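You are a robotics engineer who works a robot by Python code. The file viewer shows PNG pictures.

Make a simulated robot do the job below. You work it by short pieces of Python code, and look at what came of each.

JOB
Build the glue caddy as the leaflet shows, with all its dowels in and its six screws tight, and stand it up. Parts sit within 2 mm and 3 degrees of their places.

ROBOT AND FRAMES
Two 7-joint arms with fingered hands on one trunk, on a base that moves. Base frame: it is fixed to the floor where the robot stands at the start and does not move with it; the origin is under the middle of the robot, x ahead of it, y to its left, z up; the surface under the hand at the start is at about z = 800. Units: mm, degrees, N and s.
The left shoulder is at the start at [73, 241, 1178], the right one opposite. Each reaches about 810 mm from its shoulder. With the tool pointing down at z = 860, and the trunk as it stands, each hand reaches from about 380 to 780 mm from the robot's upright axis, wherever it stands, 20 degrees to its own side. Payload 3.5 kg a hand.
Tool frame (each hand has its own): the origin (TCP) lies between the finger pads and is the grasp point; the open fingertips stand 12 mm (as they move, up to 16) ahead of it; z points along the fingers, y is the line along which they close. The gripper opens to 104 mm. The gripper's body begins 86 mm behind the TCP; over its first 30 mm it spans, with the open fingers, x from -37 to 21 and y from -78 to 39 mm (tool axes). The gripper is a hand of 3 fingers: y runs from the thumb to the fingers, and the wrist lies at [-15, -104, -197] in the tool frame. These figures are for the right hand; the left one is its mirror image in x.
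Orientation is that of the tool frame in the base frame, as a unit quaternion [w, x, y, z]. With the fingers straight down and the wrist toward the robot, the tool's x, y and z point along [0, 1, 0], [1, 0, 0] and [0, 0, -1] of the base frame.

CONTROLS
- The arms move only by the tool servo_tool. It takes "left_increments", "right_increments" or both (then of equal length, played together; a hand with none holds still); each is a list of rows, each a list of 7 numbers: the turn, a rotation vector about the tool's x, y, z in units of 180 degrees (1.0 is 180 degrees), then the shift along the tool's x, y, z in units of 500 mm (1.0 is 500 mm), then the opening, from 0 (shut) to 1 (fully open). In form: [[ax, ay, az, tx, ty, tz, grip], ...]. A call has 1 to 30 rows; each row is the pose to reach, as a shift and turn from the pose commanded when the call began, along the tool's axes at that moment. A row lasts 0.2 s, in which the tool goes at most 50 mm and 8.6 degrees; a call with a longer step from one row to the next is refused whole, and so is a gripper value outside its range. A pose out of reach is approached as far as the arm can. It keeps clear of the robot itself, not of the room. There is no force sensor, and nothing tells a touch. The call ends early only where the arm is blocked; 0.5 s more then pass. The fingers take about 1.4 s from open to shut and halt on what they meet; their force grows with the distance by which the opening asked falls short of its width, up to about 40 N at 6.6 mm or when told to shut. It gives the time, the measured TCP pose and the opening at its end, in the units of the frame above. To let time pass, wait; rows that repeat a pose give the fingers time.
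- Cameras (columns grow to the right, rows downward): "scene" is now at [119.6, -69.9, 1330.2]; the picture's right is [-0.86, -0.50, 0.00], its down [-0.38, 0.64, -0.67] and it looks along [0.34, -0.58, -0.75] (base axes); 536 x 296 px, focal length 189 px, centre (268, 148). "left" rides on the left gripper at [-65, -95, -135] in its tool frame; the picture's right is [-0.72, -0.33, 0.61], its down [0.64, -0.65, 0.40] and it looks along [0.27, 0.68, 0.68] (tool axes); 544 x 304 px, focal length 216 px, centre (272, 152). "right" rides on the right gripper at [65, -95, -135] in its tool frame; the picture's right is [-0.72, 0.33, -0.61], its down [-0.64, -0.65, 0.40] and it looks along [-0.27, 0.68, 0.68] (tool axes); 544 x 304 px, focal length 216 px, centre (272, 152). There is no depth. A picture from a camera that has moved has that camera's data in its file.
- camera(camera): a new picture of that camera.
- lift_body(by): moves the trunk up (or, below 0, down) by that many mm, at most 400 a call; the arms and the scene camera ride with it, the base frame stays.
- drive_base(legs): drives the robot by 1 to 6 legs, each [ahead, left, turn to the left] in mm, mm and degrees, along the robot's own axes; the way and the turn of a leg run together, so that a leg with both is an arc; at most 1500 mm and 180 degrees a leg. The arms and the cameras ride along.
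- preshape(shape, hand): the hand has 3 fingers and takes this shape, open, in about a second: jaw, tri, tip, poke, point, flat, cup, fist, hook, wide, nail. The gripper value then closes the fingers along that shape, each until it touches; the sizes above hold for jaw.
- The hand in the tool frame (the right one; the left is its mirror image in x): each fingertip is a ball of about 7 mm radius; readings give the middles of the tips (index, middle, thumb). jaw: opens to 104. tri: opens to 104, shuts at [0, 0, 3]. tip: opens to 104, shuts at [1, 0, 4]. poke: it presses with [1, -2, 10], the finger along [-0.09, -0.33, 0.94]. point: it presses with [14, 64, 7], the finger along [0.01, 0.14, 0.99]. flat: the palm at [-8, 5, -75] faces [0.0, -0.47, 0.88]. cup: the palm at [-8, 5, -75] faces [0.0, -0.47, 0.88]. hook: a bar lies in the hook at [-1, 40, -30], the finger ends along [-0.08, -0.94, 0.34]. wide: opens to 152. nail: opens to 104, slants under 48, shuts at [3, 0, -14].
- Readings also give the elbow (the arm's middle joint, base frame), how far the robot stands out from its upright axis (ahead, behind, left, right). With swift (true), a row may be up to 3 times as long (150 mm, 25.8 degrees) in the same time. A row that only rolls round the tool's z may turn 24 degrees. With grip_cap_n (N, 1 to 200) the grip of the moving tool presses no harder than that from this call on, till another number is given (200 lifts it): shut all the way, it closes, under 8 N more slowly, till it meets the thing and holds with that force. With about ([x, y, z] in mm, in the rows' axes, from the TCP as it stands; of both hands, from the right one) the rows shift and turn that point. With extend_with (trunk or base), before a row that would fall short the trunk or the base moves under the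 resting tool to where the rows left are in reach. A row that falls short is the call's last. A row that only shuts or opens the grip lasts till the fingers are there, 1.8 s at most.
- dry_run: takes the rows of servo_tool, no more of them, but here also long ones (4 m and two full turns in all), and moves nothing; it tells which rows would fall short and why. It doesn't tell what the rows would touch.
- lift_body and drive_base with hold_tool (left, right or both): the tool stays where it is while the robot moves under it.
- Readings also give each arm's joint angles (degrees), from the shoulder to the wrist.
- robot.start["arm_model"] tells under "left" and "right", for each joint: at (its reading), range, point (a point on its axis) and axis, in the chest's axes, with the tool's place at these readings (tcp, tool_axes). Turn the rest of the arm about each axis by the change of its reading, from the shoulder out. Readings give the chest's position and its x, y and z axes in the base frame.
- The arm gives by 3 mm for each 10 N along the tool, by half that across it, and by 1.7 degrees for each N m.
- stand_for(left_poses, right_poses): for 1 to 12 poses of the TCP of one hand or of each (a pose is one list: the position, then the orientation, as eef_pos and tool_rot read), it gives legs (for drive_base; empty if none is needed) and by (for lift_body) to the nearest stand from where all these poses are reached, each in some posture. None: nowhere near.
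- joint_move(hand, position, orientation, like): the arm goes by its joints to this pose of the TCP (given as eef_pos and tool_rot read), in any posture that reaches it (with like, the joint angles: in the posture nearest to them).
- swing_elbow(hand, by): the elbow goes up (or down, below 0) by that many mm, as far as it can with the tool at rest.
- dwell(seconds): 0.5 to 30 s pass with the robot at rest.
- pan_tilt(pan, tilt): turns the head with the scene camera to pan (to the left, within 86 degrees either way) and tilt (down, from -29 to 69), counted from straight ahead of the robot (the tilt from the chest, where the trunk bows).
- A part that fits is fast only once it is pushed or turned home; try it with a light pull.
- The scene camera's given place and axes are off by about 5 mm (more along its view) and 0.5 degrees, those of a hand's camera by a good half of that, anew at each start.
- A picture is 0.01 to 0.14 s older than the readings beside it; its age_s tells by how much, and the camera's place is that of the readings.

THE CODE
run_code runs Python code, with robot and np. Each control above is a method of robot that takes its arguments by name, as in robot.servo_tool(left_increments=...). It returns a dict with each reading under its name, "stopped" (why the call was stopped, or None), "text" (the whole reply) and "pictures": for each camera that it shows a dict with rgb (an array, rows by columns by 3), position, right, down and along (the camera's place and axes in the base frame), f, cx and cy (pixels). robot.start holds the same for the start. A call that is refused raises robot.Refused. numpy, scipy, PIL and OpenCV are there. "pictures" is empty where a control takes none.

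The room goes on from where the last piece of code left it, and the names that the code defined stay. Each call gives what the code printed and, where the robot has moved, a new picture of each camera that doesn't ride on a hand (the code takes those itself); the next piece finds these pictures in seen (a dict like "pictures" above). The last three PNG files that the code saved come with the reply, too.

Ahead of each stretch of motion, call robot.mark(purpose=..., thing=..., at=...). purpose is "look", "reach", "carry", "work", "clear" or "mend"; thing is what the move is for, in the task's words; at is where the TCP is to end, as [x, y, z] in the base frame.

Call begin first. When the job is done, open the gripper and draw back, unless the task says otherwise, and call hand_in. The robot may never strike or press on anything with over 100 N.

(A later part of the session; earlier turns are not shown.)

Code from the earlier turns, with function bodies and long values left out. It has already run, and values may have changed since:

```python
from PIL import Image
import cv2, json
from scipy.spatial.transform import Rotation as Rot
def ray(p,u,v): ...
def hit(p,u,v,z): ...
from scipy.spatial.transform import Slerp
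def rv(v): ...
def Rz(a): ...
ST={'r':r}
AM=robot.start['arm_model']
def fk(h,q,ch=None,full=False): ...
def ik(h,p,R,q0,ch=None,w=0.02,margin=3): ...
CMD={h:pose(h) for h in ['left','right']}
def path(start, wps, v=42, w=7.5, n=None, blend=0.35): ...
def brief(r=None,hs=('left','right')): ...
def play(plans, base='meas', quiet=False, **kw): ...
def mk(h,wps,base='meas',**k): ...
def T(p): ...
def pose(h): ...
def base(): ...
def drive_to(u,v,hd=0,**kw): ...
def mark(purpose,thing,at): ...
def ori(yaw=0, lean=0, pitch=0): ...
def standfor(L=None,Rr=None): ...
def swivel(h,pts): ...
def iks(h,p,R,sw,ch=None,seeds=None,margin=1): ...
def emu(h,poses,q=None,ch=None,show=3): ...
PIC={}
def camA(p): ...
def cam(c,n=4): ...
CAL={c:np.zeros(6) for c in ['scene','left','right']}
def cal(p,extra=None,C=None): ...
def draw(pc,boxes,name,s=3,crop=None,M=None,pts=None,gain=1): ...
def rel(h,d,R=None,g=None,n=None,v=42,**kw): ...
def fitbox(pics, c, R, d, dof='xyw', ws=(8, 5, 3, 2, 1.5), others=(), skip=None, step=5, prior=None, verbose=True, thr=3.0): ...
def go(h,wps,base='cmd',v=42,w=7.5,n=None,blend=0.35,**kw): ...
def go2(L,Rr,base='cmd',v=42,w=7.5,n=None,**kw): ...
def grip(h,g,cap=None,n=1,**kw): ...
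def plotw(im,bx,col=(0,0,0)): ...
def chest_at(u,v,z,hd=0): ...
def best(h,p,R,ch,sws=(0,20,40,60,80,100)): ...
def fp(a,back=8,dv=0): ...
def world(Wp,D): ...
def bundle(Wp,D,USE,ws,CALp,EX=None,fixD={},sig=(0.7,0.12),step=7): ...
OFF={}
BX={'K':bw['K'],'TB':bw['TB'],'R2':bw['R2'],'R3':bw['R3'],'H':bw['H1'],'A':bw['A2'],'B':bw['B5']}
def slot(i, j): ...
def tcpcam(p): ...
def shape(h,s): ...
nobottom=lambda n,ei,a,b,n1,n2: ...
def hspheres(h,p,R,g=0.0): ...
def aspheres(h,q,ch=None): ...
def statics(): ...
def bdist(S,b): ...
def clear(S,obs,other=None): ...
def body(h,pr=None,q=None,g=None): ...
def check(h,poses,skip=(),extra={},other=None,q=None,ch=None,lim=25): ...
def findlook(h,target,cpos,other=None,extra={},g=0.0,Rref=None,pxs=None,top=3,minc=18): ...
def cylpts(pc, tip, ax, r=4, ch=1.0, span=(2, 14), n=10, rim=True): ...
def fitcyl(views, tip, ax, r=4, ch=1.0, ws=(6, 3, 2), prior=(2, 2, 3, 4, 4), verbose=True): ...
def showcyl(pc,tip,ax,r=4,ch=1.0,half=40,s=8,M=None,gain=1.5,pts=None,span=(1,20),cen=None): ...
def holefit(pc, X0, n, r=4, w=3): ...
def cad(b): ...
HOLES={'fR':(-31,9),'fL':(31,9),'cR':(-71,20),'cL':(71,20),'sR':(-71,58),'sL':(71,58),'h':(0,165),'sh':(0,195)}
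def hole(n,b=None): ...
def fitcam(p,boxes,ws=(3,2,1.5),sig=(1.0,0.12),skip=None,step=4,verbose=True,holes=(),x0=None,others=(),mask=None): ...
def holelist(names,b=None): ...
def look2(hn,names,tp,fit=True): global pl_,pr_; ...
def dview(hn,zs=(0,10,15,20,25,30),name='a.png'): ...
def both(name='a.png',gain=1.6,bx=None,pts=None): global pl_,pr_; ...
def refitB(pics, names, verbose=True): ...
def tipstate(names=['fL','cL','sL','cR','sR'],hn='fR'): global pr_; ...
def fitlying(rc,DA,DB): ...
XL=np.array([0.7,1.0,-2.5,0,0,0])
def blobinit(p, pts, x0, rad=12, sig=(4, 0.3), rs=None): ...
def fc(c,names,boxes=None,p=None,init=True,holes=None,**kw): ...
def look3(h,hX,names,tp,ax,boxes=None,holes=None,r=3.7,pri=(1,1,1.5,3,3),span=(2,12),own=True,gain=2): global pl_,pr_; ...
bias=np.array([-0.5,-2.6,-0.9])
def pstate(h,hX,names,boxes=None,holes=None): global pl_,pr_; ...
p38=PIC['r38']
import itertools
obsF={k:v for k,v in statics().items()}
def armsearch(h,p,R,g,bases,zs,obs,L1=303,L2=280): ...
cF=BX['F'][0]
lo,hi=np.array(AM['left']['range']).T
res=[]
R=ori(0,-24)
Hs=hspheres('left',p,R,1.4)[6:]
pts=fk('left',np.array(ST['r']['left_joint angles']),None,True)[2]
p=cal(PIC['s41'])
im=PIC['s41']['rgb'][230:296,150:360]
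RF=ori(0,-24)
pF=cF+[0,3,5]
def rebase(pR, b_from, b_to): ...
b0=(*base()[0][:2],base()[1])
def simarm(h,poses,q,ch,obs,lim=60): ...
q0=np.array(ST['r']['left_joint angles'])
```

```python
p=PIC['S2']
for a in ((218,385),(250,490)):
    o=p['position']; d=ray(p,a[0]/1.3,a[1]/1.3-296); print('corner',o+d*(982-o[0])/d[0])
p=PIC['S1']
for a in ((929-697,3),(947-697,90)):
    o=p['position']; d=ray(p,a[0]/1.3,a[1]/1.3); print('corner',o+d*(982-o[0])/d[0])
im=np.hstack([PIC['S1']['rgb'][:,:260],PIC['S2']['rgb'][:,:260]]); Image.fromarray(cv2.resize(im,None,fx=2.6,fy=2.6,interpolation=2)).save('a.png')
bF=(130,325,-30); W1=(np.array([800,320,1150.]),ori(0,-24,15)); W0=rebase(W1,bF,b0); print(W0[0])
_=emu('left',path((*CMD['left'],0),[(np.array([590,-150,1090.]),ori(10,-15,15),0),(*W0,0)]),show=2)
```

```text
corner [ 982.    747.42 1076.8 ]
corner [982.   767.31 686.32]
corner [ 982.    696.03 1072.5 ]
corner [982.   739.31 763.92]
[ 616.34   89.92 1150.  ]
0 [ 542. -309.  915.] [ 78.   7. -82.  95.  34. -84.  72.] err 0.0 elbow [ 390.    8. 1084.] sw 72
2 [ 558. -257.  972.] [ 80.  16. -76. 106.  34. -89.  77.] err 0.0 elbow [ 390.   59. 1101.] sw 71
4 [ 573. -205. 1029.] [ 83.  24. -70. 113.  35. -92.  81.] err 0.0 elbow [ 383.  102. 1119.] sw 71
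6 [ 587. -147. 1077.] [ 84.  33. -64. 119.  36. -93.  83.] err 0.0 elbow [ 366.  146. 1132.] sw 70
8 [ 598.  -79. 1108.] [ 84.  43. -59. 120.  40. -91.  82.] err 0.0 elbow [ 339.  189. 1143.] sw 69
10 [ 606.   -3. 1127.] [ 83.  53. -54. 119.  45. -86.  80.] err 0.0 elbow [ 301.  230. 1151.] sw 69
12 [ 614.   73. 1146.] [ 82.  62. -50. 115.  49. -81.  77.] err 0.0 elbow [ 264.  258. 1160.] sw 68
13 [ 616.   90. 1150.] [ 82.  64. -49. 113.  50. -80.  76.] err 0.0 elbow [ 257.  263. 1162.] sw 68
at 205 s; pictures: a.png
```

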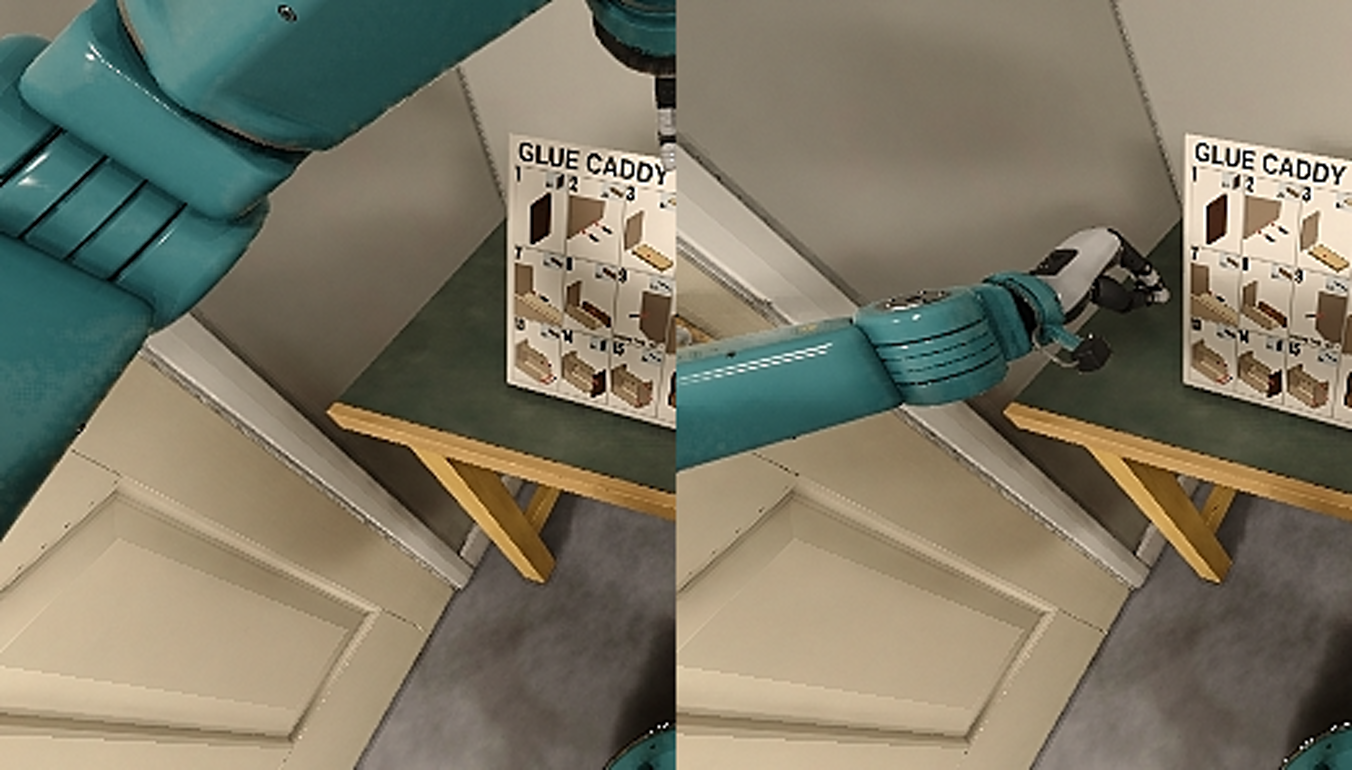

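```python
obsF['lwall']=(np.array([300,785,1000.]),np.eye(3),(3000,100,2000))
bF=(130,345,-33); W1=(np.array([790,315,1150.]),ori(0,-24,12)); W0=rebase(W1,bF,b0)
Lw=[(np.array([585,-150,1090.]),ori(10,-15,15),0),(*W0,0)]
pRt=np.array([b0[0]+490,b0[1]-260,1000.]); Rw=[(pRt,CMD['right'][1],0.25)]
ql=check('left',mk('left',Lw,'cmd')); qr=check('right',mk('right',Rw,'cmd'),other=np.array([[0,0,0,1.]]))
worst={}
for f in np.linspace(0,1,21):
    b=np.array(b0)*(1-f)+np.array(bF)*f
    for h,pr,q in (('left',W0,ql),('right',(pRt,CMD['right'][1]),qr)):
        S=body(h,pr,q,0.3); S[:,:3]=np.array([*b[:2],0])+(S[:,:3]-[*b0[:2],0])@Rz(b[2]-b0[2]).T
        for n,v in clear(S,obsF).items(): worst[h,n]=min(worst.get((h,n),999),round(v))
print({k:v for k,v in worst.items() if v<100})
simarm('left',path((*W1,1.3),[(pF+[0,15,90],RF,1.3),(pF,RF,1.3)]),ql,chest_at(*bF[:2],1188,bF[2]),obsF)
```

```text
left rows 14 ikerr 0.0 jmargin 22 q [ 83.  64. -48. 114.  52. -85.  78.] elbow [ 256.  263. 1164.] {}
right rows 6 ikerr 0.0 jmargin 37 q [  9.  54.   2. 107. 120. -42. -31.] elbow [ 137. -725. 1011.] {}
{('left', 'leaflet'): 63, ('left', 'lwall'): 33, ('right', 'yellow'): 94}
 n 10 err 0.0 jm 31 [ 56.  47. -60.  75.  37. -44.  78.] sw 76 elbow [ 577.  584. 1046.] {'table': (17, 9), 'leaflet': (31, 7), 'strut': (46, 9), 'lwall': (30, 1)}
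at 205 s; pictures: none, as the robot has not moved
```

```python
bF=(130,330,-32); W0=rebase(W1,bF,b0); Lw=[(np.array([585,-150,1090.]),ori(10,-15,15),0),(*W0,0)]
mark('reach','floor board',W1[0])
go2(Lw,Rw)
print(swivel('left',fk('left',np.array(ST['r']['left_joint angles']),None,True)[2]),T(ST['r']['left_elbow']))
drive_to(*bF)
brief()
l=cam('left'); s=cam('scene'); PIC['l42']=l; PIC['s42']=s
bx={k:BX[k] for k in ('F','R2','H')}; bx['lf']=obsF['leaflet']
Image.fromarray(np.vstack([draw(cal(l,XL),bx,None,2),np.pad(draw(cal(s),bx,None,2),((0,0),(0,16),(0,0)))])).save('a.png')
```

```text
left p [ 600.65   93.8  1150.6 ] z [ 0.38 -0.24 -0.89] y [0.83 0.51 0.21] open 0.0 cmd-meas [ 0.64  2.53 -0.6 ] 0.15 q [82.8, 65.1, -48.0, 114.7, 53.3, -83.5, 77.4]
right p [ 520.7  -499.39 1002.8 ] z [ 0.21  0.75 -0.62] y [0.76 0.27 0.59] open 25.6 cmd-meas [ 1.75  0.67 -2.8 ] 0.34 q [8.5, 55.3, 1.6, 107.4, 120.8, -41.7, -31.3]
t 208.2 stopped None
67.51302958480707 [ 249.21  265.38 1167.9 ]
base T (array([132.06, 330.09,   0.  ]), -32.699999999999996) stopped None
left p [ 787.41  307.46 1149.6 ] z [ 0.18 -0.41 -0.9 ] y [ 0.98 -0.02  0.21] open 0.0 cmd-meas [0. 0. 0.] 0.0 q [82.8, 65.1, -48.0, 114.8, 53.2, -83.5, 77.5]
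right p [ 401.8  -149.91 1001.  ] z [ 0.59  0.52 -0.62] y [ 0.79 -0.18  0.59] open 25.6 cmd-meas [0. 0. 0.] 0.0 q [8.6, 55.3, 1.4, 107.3, 120.8, -41.7, -31.3]
t 211.7 stopped None
at 212 s; pictures: scene, a.png
```

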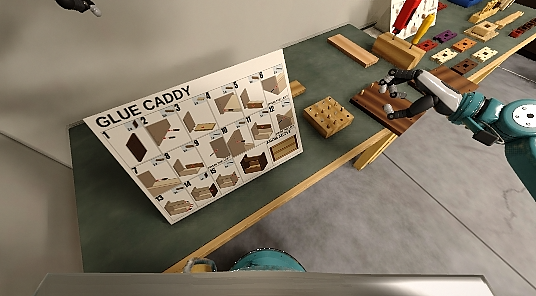

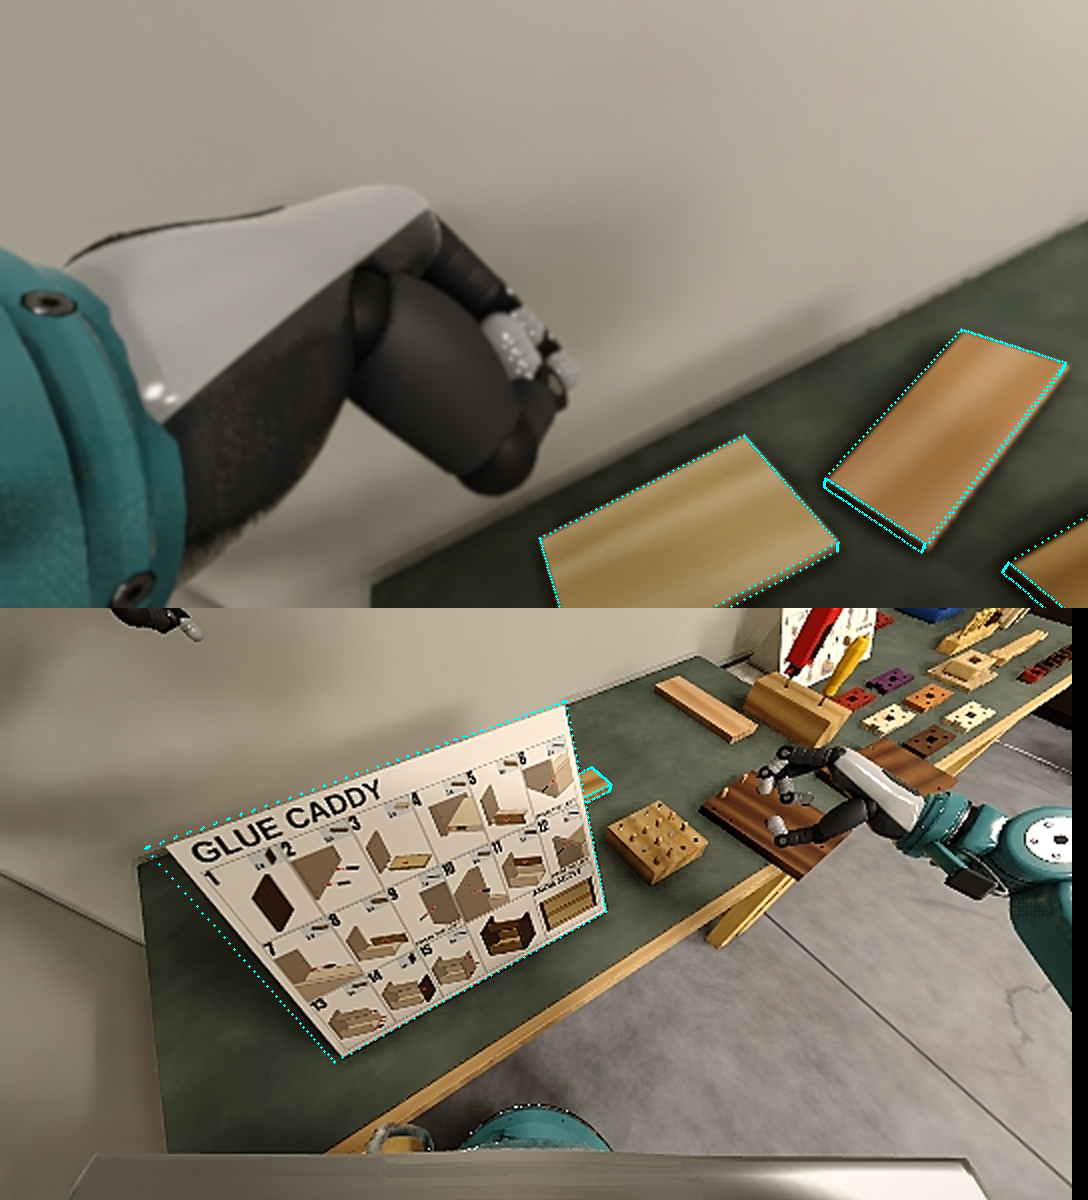

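```python
shape('left','wide')
ps=mk('left',[(pF+[-5,10,100],RF,1.0)],'cmd',v=36)
simarm('left',[(a,b,1.4) for a,b,c in ps],np.array(ST['r']['left_joint angles']),None,obsF)
mark('reach','floor board',pF)
play({'left':ps},'cmd')
print(T(ST['r']['left_elbow']),{k:round(v) for k,v in clear(aspheres('left',ST['r']['left_joint angles']),obsF).items() if v<80})
l=cam('left'); PIC['l43']=l; lc=cal(l,XL)
F1,_=fitbox([lc],*BX['F'],dof='xyw',ws=(5,3,2),skip=nobottom)
t,R_=pose('left'); draw(lc,{'F':F1},'a.png',2,pts=[t+R_@f for f in ST['r']['left_fingertips']]);
```

```text
wide 142.7 [[-4.9, 78.8, -10.4], [11.6, 76.6, -10.0], [0.8, -78.5, -10.1]]
 n 8 err 0.0 jm 29 [ 63.  57. -58.  90.  45. -56.  77.] sw 76 elbow [ 585.  612. 1090.] {'leaflet': (33, 7), 'lwall': (35, 1)}
left p [849.78 288.48 912.9 ] z [ 0.   -0.41 -0.91] y [ 1. -0.  0.] open 151.8 cmd-meas [ 0.35 -0.1   1.3 ] 0.29 q [62.3, 56.4, -57.3, 90.0, 45.2, -55.8, 76.2]
t 214.8 stopped None
[ 584.45  610.09 1089.4 ] {'leaflet': 33, 'lwall': 67}
fit [856.05 275.35 809.2 ] turn [0.   0.   0.12] dx [ 0.91 -0.04  0.22] sd [0.23 0.22 0.19] n [78] med [0.15]
at 215 s; pictures: scene, a.png
```

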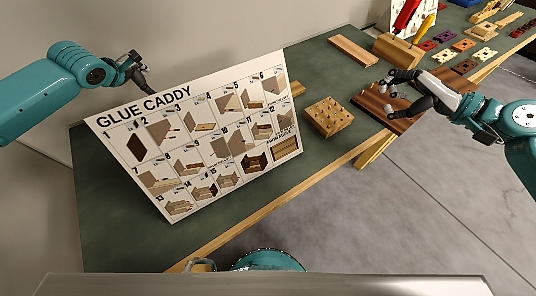

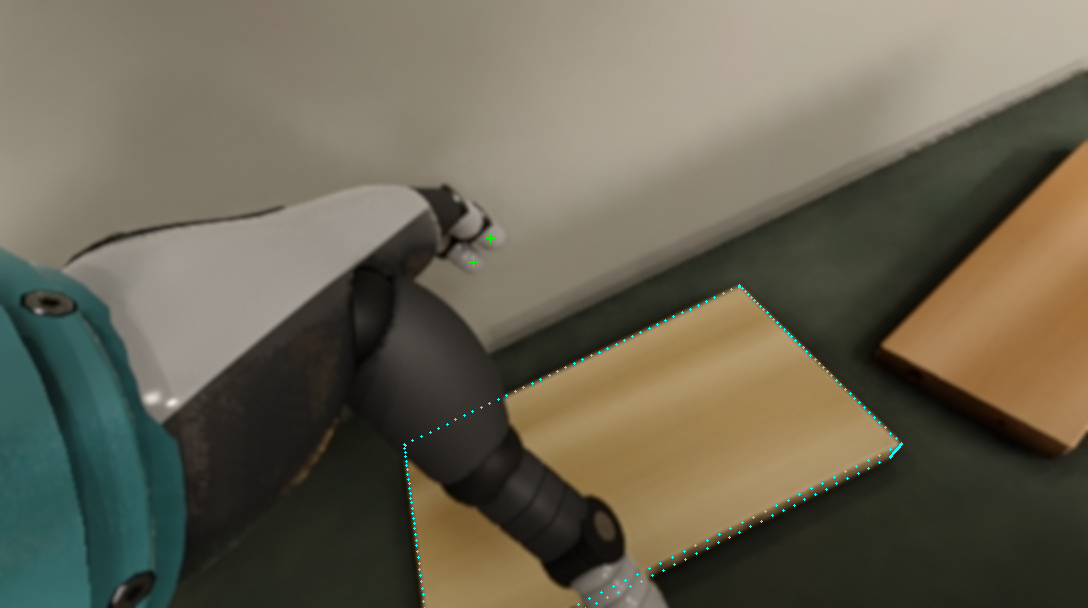

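```python
BX['F']=F1; cF=F1[0]; RF=ori(0,-21); pF=cF+[0,0,0.8]-RF@[2,0,0]*[0,1,0]
ps=mk('left',[(pF+[0,0,22],RF,0.93),(pF+[0,0,3],RF,0.92)],'cmd',v=24)
simarm('left',[(a,b,1.4) for a,b,c in ps],np.array(ST['r']['left_joint angles']),None,obsF)
play({'left':ps},'cmd')
ft=ST['r']['left_fingertips']
l=cam('left'); PIC['l44']=l; lc=fitcam(l,{'F':BX['F']},skip=nobottom,sig=(2,0.15),x0=XL); t,R_=lc['tcp']; t=t-R_@bias
print(ft,[(t+R_@f-cF).round(1) for f in ft],t-CMD['left'][0])
draw(lc,{'F':F1},'a.png',2,pts=[t+R_@f for f in ft]);
```

```text
n 6 err 0.0 jm 55 [ 57.  47. -61.  76.  36. -47.  77.] sw 76 elbow [ 581.  572. 1050.] {'table': (16, 5), 'leaflet': (22, 3), 'strut': (39, 5)}
left p [858.1  274.25 814.4 ] z [-0.   -0.36 -0.93] y [ 1. -0. -0.] open 139.4 cmd-meas [-2.06 -0.77 -1.4 ] 0.13 q [57.5, 47.2, -61.7, 76.0, 36.8, -46.5, 77.2]
t 216.7 stopped None
camfit left [ 0.82  0.58 -2.78  0.04  0.08  0.04] n 125 med 0.06 holes 0 []
[[-5.7, 75.7, -8.8], [11.1, 76.7, -7.4], [0.0, -77.4, -8.9]] [array([77.3, -3.5, 15.1]), array([78.3, 11.7,  7.7]), array([-75.8,   2.4,  12.9])] [1.61 0.78 0.95]
at 217 s; pictures: scene, a.png
```

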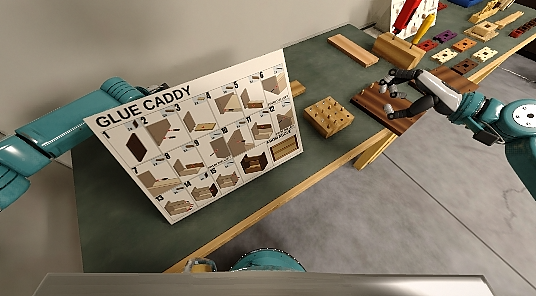

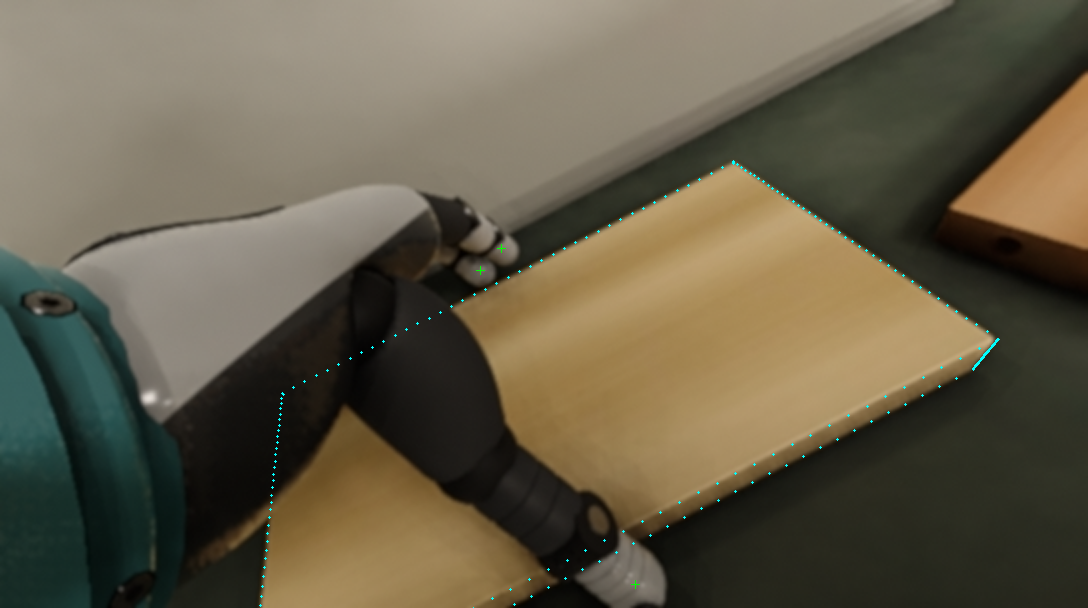

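```python
rel('left',[-1.3,-1,-4.8],g=0.88,n=2)
grip('left',0,cap=35)
ft=ST['r']['left_fingertips']
l=cam('left'); PIC['l45']=l; lc=fitcam(l,{'F':BX['F']},skip=nobottom,sig=(2,0.15),x0=XL); t,R_=lc['tcp']; t=t-R_@bias
print([(t+R_@f-cF).round(1) for f in ft],t-CMD['left'][0])
draw(lc,{'F':F1},'a.png',2,pts=[t+R_@f for f in ft]);
```

```text
left p [855.77 272.25 808.2 ] z [-0.   -0.36 -0.93] y [ 1. -0. -0.] open 131.7 cmd-meas [-1.03  0.23  0.  ] 0.19 q [57.0, 46.9, -61.7, 75.8, 36.2, -46.1, 77.6]
t 217.6 stopped None
left p [857.1  274.06 810.6 ] z [ 0.01 -0.36 -0.93] y [ 1.   -0.    0.01] open 124.2 cmd-meas [-2.35 -1.59 -2.4 ] 0.57 q [56.9, 47.0, -61.6, 76.1, 35.5, -46.2, 78.2]
t 218.4 stopped None
tips [[-5.9, 66.7, -3.0], [11.2, 68.1, -1.7], [0.0, -66.6, -3.0]]
camfit left [ 0.39  0.58 -3.3   0.03  0.04 -0.01] n 127 med 0.05 holes 0 []
[array([66.5, -5.8,  7.6]), array([68. ,  9.7,  0.2]), array([-66.7,  -0.5,   4.3])] [1.19 1.38 3.13]
at 218 s; pictures: scene, a.png
```

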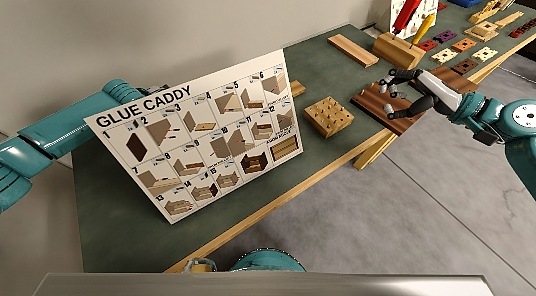

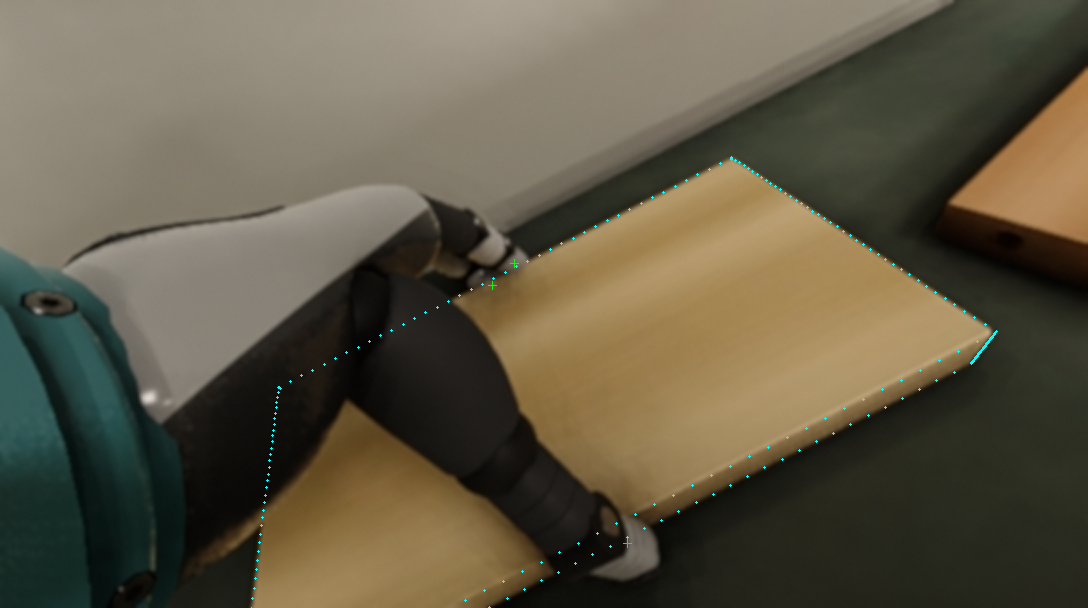

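```python
sc=cal(PIC['s42']); lf0=obsF['leaflet']; print(lf0[0],lf0[1].round(2))
# top-left, top-right, bottom-left, bottom-right corners of the leaflet's face in the 2x picture
cs={'TL':(166,842-608),'TR':(566,702-608),'BL':(342,1057-608),'BR':(605,911-608)}
n=lf0[1][:,2]; o=lf0[0]+n*3
for k,(a,b) in cs.items():
    d=ray(sc,(a+.5)/2-.5,(b+.5)/2-.5); print(k,(sc['position']+d*((o-sc['position'])@n)/(d@n)).round(0))
for sx in (-1,1):
    for sy in (-1,1): print((lf0[0]+lf0[1]@[216*sx,153*sy,4]).round(0))
p0,R0=CMD['left']; piv=p0+R0@[11.2,0,-1.7]
for ln in (-21,-15,-12):
    R1=ori(0,ln); p1=piv-R1@[11.2,0,-1.7]
    simarm('left',path((p0,R0,1.2),[(p1,R1,1.2),(p1+[0,15,50],R1,1.2),(p1+[0,40,120],ori(0,-24),1.2)]),np.array(ST['r']['left_joint angles']),None,obsF)
```

```text
[543.   202.28 934.58] [[-0.02  0.48 -0.88]
 [-1.   -0.01  0.02]
 [ 0.    0.88  0.48]]
TL [ 618.  402. 1069.]
TR [ 610.  -16. 1069.]
BL [470. 410. 802.]
BR [463. -12. 803.]
[470. 420. 803.]
[ 618.  417. 1070.]
[461. -12. 803.]
[ 609.  -15. 1070.]
 n 5 err 0.0 jm 53 [ 63.  60. -57.  91.  49. -55.  74.] sw 77 elbow [ 581.  629. 1101.] {'table': (28, 0), 'leaflet': (25, 0), 'strut': (42, 0), 'lwall': (50, 4)}
 n 5 err 0.0 jm 53 [ 63.  60. -57.  91.  49. -55.  74.] sw 77 elbow [ 581.  629. 1100.] {'table': (11, 0), 'leaflet': (14, 1), 'strut': (33, 0), 'lwall': (50, 4)}
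 n 6 err 0.0 jm 53 [ 63.  60. -57.  91.  49. -55.  74.] sw 77 elbow [ 581.  629. 1100.] {'table': (11, 0), 'leaflet': (9, 2), 'strut': (26, 1), 'lwall': (50, 5)}
at 218 s; pictures: none, as the robot has not moved
```

```python
R1=ori(0,-13); p1=piv-R1@[11.2,0,-1.7]+[-0.5,0,0.5]
mark('reach','seat the grip on the floor board',p1)
go('left',[(p1,R1,0.835)],n=3)
grip('left',0,cap=35)
ft=ST['r']['left_fingertips']
l=cam('left'); PIC['l45']=l; lc=fitcam(l,{'F':BX['F']},skip=nobottom,sig=(2,0.15),x0=XL); t,R_=lc['tcp']; t=t-R_@bias
print([(t+R_@f-cF).round(1) for f in ft],t-CMD['left'][0])
draw(lc,{'F':F1},'a.png',2,pts=[t+R_@f for f in ft]);
```

```text
left p [855.7  272.97 807.3 ] z [ 0.   -0.23 -0.97] y [1. 0. 0.] open 125.7 cmd-meas [-1.46 -0.73 -0.16] 0.19 q [60.2, 43.7, -63.8, 74.4, 33.6, -54.6, 75.9]
t 219.5 stopped None
left p [854.74 272.7  808.2 ] z [ 0.   -0.23 -0.97] y [1.   0.01 0.  ] open 126.1 cmd-meas [-0.49 -0.45 -1.06] 0.47 q [60.3, 43.8, -63.8, 74.5, 33.7, -54.7, 75.9]
t 220.2 stopped None
tips [[-6.4, 68.3, -3.6], [11.7, 67.7, -3.4], [0.0, -65.7, -2.1]]
camfit left [ 0.19  1.31 -2.57  0.02  0.05 -0.03] n 137 med 0.06 holes 0 []
[array([66.8, -7.5,  5.5]), array([66.2, 10.1,  1.1]), array([-67.2,  -2.1,   2.3])] [0.33 0.74 2.45]
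at 220 s; pictures: scene, a.png
```

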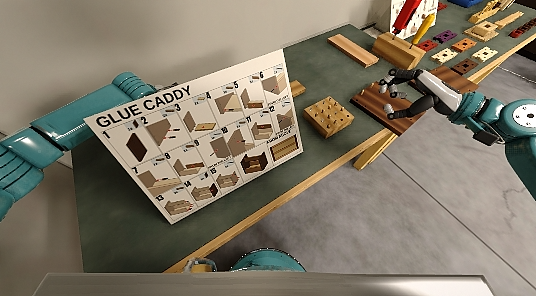

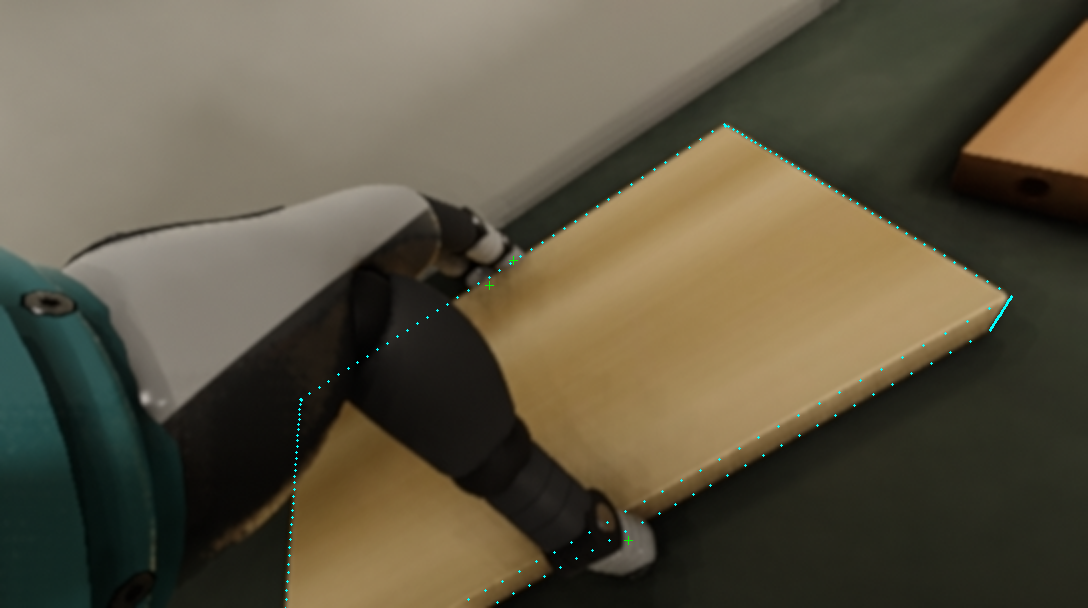

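```python
tl,Rl=lc['tcp']   # biased TCP; held parts are kept in this same camera-tied frame
HB=(Rl.T@(BX['F'][0]-tl),Rl.T@BX['F'][1],BX['F'][2])
def inhand(p,hb,x=None,dof='xyzabw',ws=(4,2.5,1.5),**kw):
    # fit a held box in the frame of the camera's own tool
    q=cal(p,x); o,A=OFF[p['name']]; c=CAL[p['name']]; R_=camA(q)@rv(c[3:]).T@A.T; t=q['position']-R_@(o+A@c[:3])
    b,_=fitbox([q],t+R_@hb[0],R_@hb[1],hb[2],dof=dof,ws=ws,**kw); return (R_.T@(b[0]-t),R_.T@b[1],b[2]),q,b
p0,R0=CMD['left']; mark('carry','floor board',p0+[0,12,50])
go('left',[(p0+[0,2,15],R0,0),(p0+[0,12,50],R0,0)],v=16)
print(ST['r']['left_fingertips'])
l=cam('left'); hb,q,b=inhand(l,HB,XL); print(hb[0]-HB[0],np.degrees(Rot.from_matrix(hb[1]@HB[1].T).as_rotvec()))
draw(q,{'F':b},'a.png',2);
```

```text
left p [855.35 284.99 856.4 ] z [-0.   -0.23 -0.97] y [ 1.  0. -0.] open 121.1 cmd-meas [-1.11 -0.74  0.74] 0.38 q [62.6, 48.6, -61.3, 82.1, 37.6, -60.9, 73.9]
t 221.6 stopped None
[[-6.1, 69.5, -4.3], [10.8, 69.7, -3.8], [0.4, -62.9, -1.5]]
fit [858.   286.83 856.28] turn [ 2.09 -0.76  0.44] dx [ 1.26 -1.01 -1.21  2.05 -0.78  0.35] sd [0.11 0.49 0.18 0.31 0.22 0.1 ] n [148] med [0.05]
[-0.71  1.26  1.41] [-0.84  2.05 -0.16]
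at 222 s; pictures: scene, a.png
```

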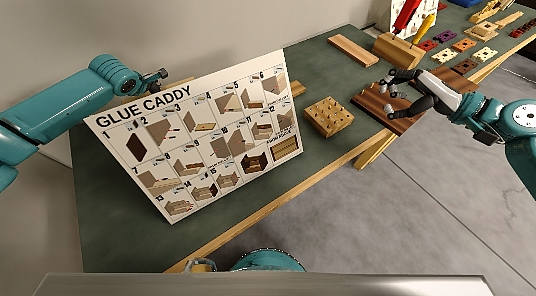

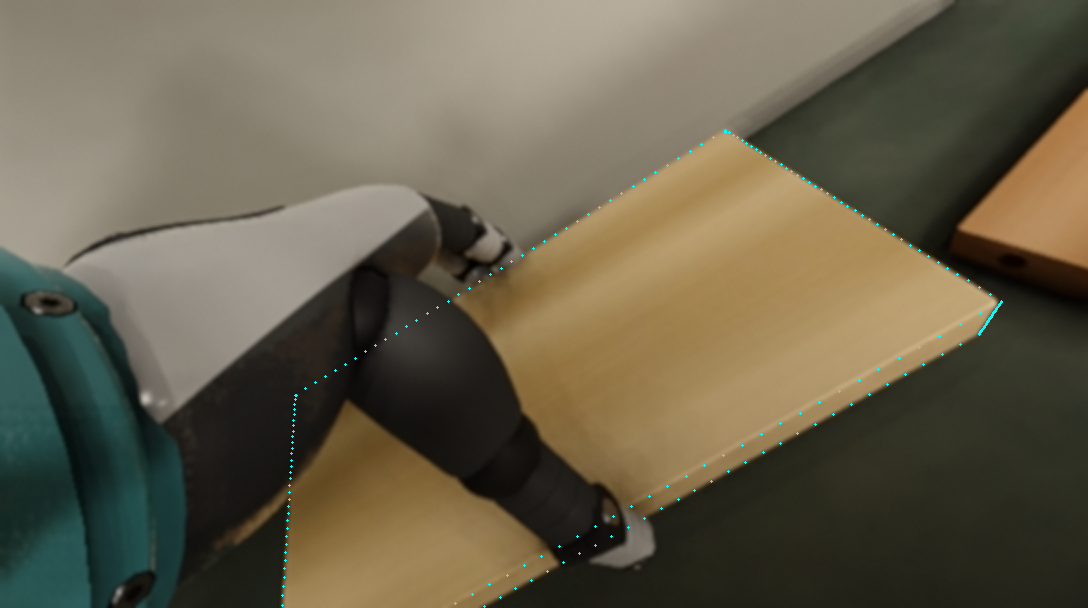

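```python
HB=hb
def target(name,b=None):
    O_,A_=cad(b or BX['B']); l_,Z_,X_=A_.T
    if name=='F': return O_+A_@[0,9,125],np.array([-l_,X_,Z_]).T,(124,250,18)
def toolfor(b,hb):
    R_=b[1]@hb[1].T; return b[0]-R_@hb[0],R_
def held(pr,hb): return pr[0]+pr[1]@hb[0],pr[1]@hb[1],hb[2]
pI,RI=toolfor(target('F'),HB); print(pI,RI.round(2))
bN=(*base()[0][:2],base()[1]); W1=(np.array([790,310,1160.]),ori(0,-20,8))
up=path((*CMD['left'],1.2),[(CMD['left'][0]+[-5,25,90],ori(0,-22),1.2),(*W1,1.2)])
q1=simarm('left',up,np.array(ST['r']['left_joint angles']),None,obsF)
obsS={k:v for k,v in statics().items()}; obsS.update({k:BX[k] for k in ('A','B','R2','R3','H')})
for bS,z in (((0,-380,0),1188),((0,-380,0),1280),((40,-300,-10),1280),((0,-300,-15),1250),((-40,-400,0),1250)):
    W0=rebase(W1,bN,bS); ch=chest_at(*bS[:2],z,bS[2]); W0=(W0[0]+[0,0,z-1188],W0[1]); print(bS,z,W0[0].round(0))
    ps=path((*W0,1.2),[(pI+[0,20,130],RI,1.2),(pI+[0,0,18],RI,1.2),(pI,RI,1.2)])
    simarm('left',ps,q1,ch,obsS)
    top=target('F')[0]+[0,0,125+10]
    for yw in (20,50): print('   press',yw,best('right',top,ori(yw),ch,sws=(20,50,80))[:1])
```

```text
[ 540.56 -372.58  941.7 ] [[ 0.26  0.13  0.96]
 [ 0.03 -0.99  0.13]
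 [ 0.96 -0.01 -0.26]]
 n 9 err 0.0 jm 23 [ 87.  60. -48. 110.  55. -92.  74.] sw 64 elbow [ 599.  619. 1173.] {'leaflet': (18, 0), 'lwall': (44, 4)}
(0, -380, 0) 1188 [ 565.  -42. 1160.]
 n 22 err 0.0 jm 11 [  77.   28. -102.  115.  -19.  -60.   15.] sw 87 elbow [ 326.  -23. 1076.] {}
   press 20 [(31, 80, array([100.,  17., -75.,  94.,  62., -84.,  55.]))]
   press 50 [(44, 80, array([100.,  21., -76.,  89.,  80., -70.,  18.]))]
(0, -380, 0) 1280 [ 565.  -42. 1252.]
 n 22 err 0.0 jm 17 [  65.   23. -106.   97.  -34.  -52.   27.] sw 87 elbow [ 291.  -45. 1126.] {}
   press 20 [(40, 80, array([ 88.,  17., -81.,  91.,  53., -75.,  55.]))]
   press 50 [(44, 80, array([ 88.,  21., -80.,  85.,  74., -61.,  15.]))]
(40, -300, -10) 1280 [ 655.  -65. 1252.]
 n 22 err 0.0 jm 13 [  68.   18. -115.  102.  -28.  -73.   30.] sw 91 elbow [ 394.  -49. 1135.] {}
   press 20 [(42, 80, array([ 87.,  20., -81.,  98.,  56., -73.,  50.]))]
   press 50 [(45, 80, array([ 88.,  22., -80.,  90.,  78., -60.,   8.]))]
(0, -300, -15) 1250 [ 633. -120. 1222.]
 n 21 err 0.0 jm 15 [  71.   27. -109.  107.  -26.  -72.   26.] sw 90 elbow [ 385.  -40. 1119.] {}
   press 20 [(32, 80, array([ 93.,   9., -80.,  82.,  62., -70.,  39.]))]
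   press 50 [(33, 80, array([ 93.,  10., -79.,  71.,  87., -62.,  -5.]))]
(-40, -400, 0) 1250 [ 525.  -62. 1222.]
 n 22 err 0.0 jm 19 [ 67.  27. -99.  97. -30. -45.  22.] sw 86 elbow [ 257.  -46. 1107.] {}
   press 20 [(34, 80, array([ 93.,  11., -79.,  78.,  57., -74.,  48.]))]
   press 50 [(36, 80, array([ 93.,  13., -79.,  71.,  79., -62.,   8.]))]
at 222 s; pictures: none, as the robot has not moved
```

```python
bS=(-20,-400,0)
# sweep check of the drive, both arms and the board
qr=np.array(ST['r']['right_joint angles']); worst={}
def boxsph(b,n=(3,5)):
    c,R_,d=b; r=d[2]/2+2
    return np.array([[*(c+R_@[x*(d[0]/2-r/2),y*(d[1]/2-r/2),0]),r] for x in np.linspace(-1,1,n[0]*2) for y in np.linspace(-1,1,n[1]*3)])
def sweep(bA,bB,sets,obs,lim=100):
    worst={}
    for f in np.linspace(0,1,21):
        b=np.array(bA,float)*(1-f)+np.array(bB,float)*f
        for h,S0 in sets.items():
            S=S0.copy(); S[:,:3]=np.array([*b[:2],0])+(S0[:,:3]-[*bA[:2],0])@Rz(b[2]-bA[2]).T
            for n,v in clear(S,obs).items(): worst[h,n]=min(worst.get((h,n),999),round(v))
    print({k:v for k,v in worst.items() if v<lim})
sweep(bN,bS,{'left':body('left',W1,q1,1.2),'F':boxsph(held(W1,HB)),'right':body('right')},{**obsF,**obsS})
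mark('carry','floor board',pI+[0,0,40])
play({'left':[(a,b,0) for a,b,c in path((*CMD['left'],0),[(CMD['left'][0]+[-5,25,90],ori(0,-22),0),(*W1,0)],v=36,w=4)]},'cmd')
print(ST['r']['left_fingertips'])
drive_to(*bS)
l=cam('left'); hb,q,b=inhand(l,HB,XL); print(hb[0]-HB[0],np.degrees(Rot.from_matrix(hb[1]@HB[1].T).as_rotvec()),ST['r']['left_fingertips'])
draw(q,{'F':b,'B':BX['B']},'a.png',2);
```

```text
{('left', 'leaflet'): 68, ('left', 'lwall'): 60, ('F', 'leaflet'): 58, ('right', 'yellow'): 74}
left p [ 792.37  311.78 1161.4 ] z [ 0.13 -0.34 -0.93] y [0.99 0.   0.14] open 121.1 cmd-meas [-2.37 -1.78 -1.4 ] 0.26 q [89.0, 60.7, -49.6, 109.0, 56.2, -91.8, 74.0]
t 224.3 stopped None
[[-6.1, 69.5, -4.3], [10.8, 69.7, -3.8], [1.0, -64.9, -1.1]]
base T (array([ -11.54, -393.26,    0.  ]), 0.7000000000000028) stopped None
fit [ 553.51  -50.47 1159.42] turn [-1.11 -9.81 32.99] dx [-0.25 -0.25 -1.23  0.81  0.2  -0.15] sd [0.37 0.44 0.2  0.38 0.15 0.17] n [148] med [0.09]
[ 0.34 -0.51  1.13] [-0.17  0.76  0.34] [[-6.4, 67.9, -2.8], [11.1, 67.3, -2.9], [1.0, -64.9, -1.1]]
at 229 s; pictures: scene, a.png
```

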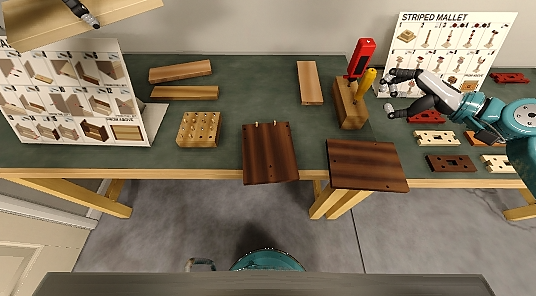

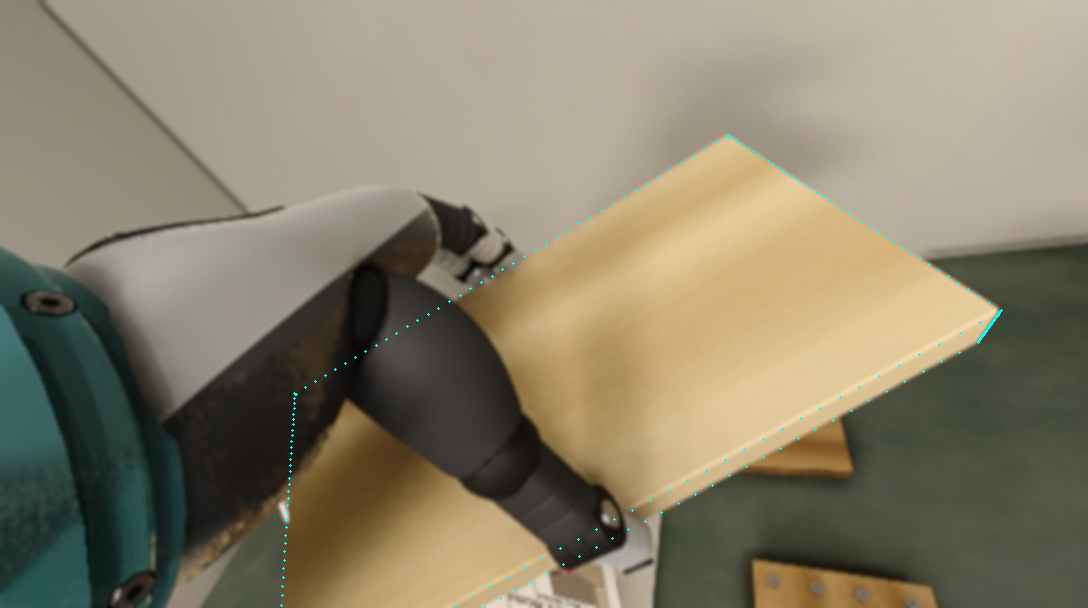

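```python
HB=hb
F38,_=fitbox([p38],*BX['F'],dof='xyw',ws=(3,2),others=[BX['R2'],BX['H']],skip=nobottom)
for s_ in (-30,30):
    X0=F38[0]+F38[1]@[s_,-125,0]; Y,rr,nn=holefit(p38,X0,F38[1][:,1],4,w=2); print(s_,F38[1].T@(Y-F38[0]),rr,nn)
pI,RI=toolfor(target('F'),HB)
Lw=[(pI+[0,30,150],RI,0),(pI+[0,0,32],RI,0)]
Lp=mk('left',Lw,'cmd',w=6); ql=check('left',[(a,b,1.2) for a,b,c in Lp],skip=('F',))
print([round(min(clear(boxsph(held(x,HB)),obsS).values())) for x in Lp])
oth=body('left',(pI,RI),ql,1.2); ex={'Ft':target('F')}
FLAT=BX.pop('F')
for cp in ([470,-530,880],[440,-510,880],[480,-550,900]):
    print(cp); res=findlook('right',hole('fR')+[-5,10,15],np.array(cp,float),other=oth,g=0.25,top=2,extra=ex,Rref=ori(20,45,10))
```

```text
fit [856.17 277.98 809.2 ] turn [ 0.    0.   -0.44] dx [ 0.12  2.63 -0.56] sd [1.1  2.13 0.57] n [38] med [0.07]
-30 [ -28.57 -125.      1.4 ] 3.28113110076983 24
30 [  30.02 -125.      0.3 ] 3.508428944223309 24
left rows 26 ikerr 0.0 jmargin 12 q [ 79.  31. -98. 118. -13. -58.  11.] elbow [ 312.  -21. 1090.] {}
[87, 89, 93, 98, 103, 110, 117, 124, 131, 138, 145, 150, 157, 150, 144, 139, 134, 131, 129, 128, 128, 127, 114, 85, 45, 26]
[470, -530, 880]
turn 62 clear 35 68 (104, 80) [ 639. -477.  861.] [ 0.62  0.34 -0.71] jm 44
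turn 64 clear 23 49 (74, 150) [ 632. -457.  893.] [ 0.63  0.55 -0.55] jm 33
[440, -510, 880]
turn 47 clear 19 25 (74, 150) [ 614. -497.  846.] [ 0.62  0.47 -0.64] jm 36
turn 54 clear 28 46 (124, 150) [ 612. -467.  862.] [ 0.6   0.46 -0.65] jm 43
[480, -550, 900]
turn 61 clear 26 67 (104, 80) [ 641. -482.  868.] [ 0.54  0.35 -0.76] jm 45
turn 76 clear 21 65 (164, 70) [ 633. -466.  867.] [ 0.58  0.24 -0.78] jm 46
at 229 s; pictures: none, as the robot has not moved
```

```python
res=findlook('right',hole('fR')+[-5,10,15],np.array([460,-528,882.]),other=oth,g=0.25,top=1,extra=ex,Rref=ori(20,45,10)); pR,RR=res[0]
Rw=[(np.array([560,-520,950.]),Slerp([0,1],Rot.from_matrix([CMD['right'][1],RR]))(0.6).as_matrix(),0.25),(pR,RR,0.25)]
Rp=mk('right',Rw,'cmd',n=14); check('right',Rp,other=oth,extra=ex,lim=60)
Rp=[(*CMD['right'],0.25)]*(len(Lp)-len(Rp))+Rp
print([round(clear(np.vstack([hspheres('left',a[0],a[1],1.2),boxsph(held(a,HB))]),{},hspheres('right',*b))['other']) for a,b in zip(Lp,Rp)])
```

```text
turn 49 clear 22 45 (124, 150) [ 622. -458.  856.] [ 0.49  0.56 -0.67] jm 38
right rows 14 ikerr 0.0 jmargin 36 q [ 34.  15. -24.  73. 100. -28. -73.] elbow [ 213. -701.  929.] {'table': (29, 13), 'TB': (22, 13), 'yellow': (47, 13), 'A': (37, 13), 'B': (38, 13), 'Ft': (41, 13), 'other': (38, 12)}
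[458, 441, 426, 413, 400, 389, 380, 371, 364, 352, 336, 321, 295, 263, 231, 201, 172, 145, 122, 103, 88, 79, 68, 57, 45, 40]
at 229 s; pictures: none, as the robot has not moved
```

```python
res=findlook('right',hole('fR')+[-5,10,15],np.array([465,-522,888.]),other=oth,g=0.25,top=1,extra=ex,Rref=ori(20,45,10)); pR,RR=res[0]
Rw=[(np.array([560,-520,950.]),Slerp([0,1],Rot.from_matrix([CMD['right'][1],RR]))(0.6).as_matrix(),0.25),(pR,RR,0.25)]
Rp=mk('right',Rw,'cmd',n=16); check('right',Rp,other=oth,extra=ex,lim=60)
Rp=[(*CMD['right'],0.25)]*(len(Lp)-len(Rp))+Rp
play({'left':Lp,'right':Rp},'cmd')
print(ST['r']['left_fingertips'],T(ST['r']['right_elbow']))
pl_=fc('left',['cL','sL','cR','sR'],others=[held(CMD['left'],HB)]); pr_=fc('right',['cR','sR'],others=[held(CMD['left'],HB)])
Fh=held(pl_['tcp'],HB)
Image.fromarray(np.vstack([draw(p,{'B':BX['B'],'F':Fh},None,2,pts=[hole(n) for n in HOLES],gain=1.4) for p in (pl_,pr_)])).save('a.png')
```

```text
turn 49 clear 24 54 (124, 150) [ 625. -452.  856.] [ 0.47  0.53 -0.7 ] jm 39
right rows 16 ikerr 0.0 jmargin 36 q [ 37.  17. -29.  73.  95. -26. -66.] elbow [ 224. -707.  937.] {'table': (29, 15), 'TB': (24, 15), 'yellow': (43, 15), 'A': (47, 15), 'B': (39, 15), 'Ft': (38, 15), 'other': (36, 14)}
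left p [ 538.06 -373.99  973.8 ] z [ 0.95  0.13 -0.28] y [ 0.13 -0.99  0.01] open 119.8 cmd-meas [ 1.36  0.71 -0.1 ] 0.36 q [78.8, 30.9, -97.4, 118.1, -12.6, -57.8, 10.6]
right p [ 626.81 -450.92  854.9 ] z [ 0.47  0.54 -0.7 ] y [0.53 0.47 0.71] open 25.6 cmd-meas [-1.43 -1.11  0.66] 0.22 q [37.3, 17.0, -29.8, 71.8, 97.0, -25.5, -67.1]
t 234.2 stopped None
[[-6.9, 68.3, -4.0], [10.0, 67.4, -2.3], [0.0, -64.5, -0.8]] [ 227.01 -708.91  938.9 ]
camfit left [ 3.62  0.07 -1.41 -0.4   0.03 -0.29] n 53 med 0.16 holes 1 [0.2]
camfit right [-2.02 -0.82  0.49  0.47 -0.46  0.04] n 106 med 0.1 holes 2 [0.1 0. ]
at 234 s; pictures: scene, a.png
```

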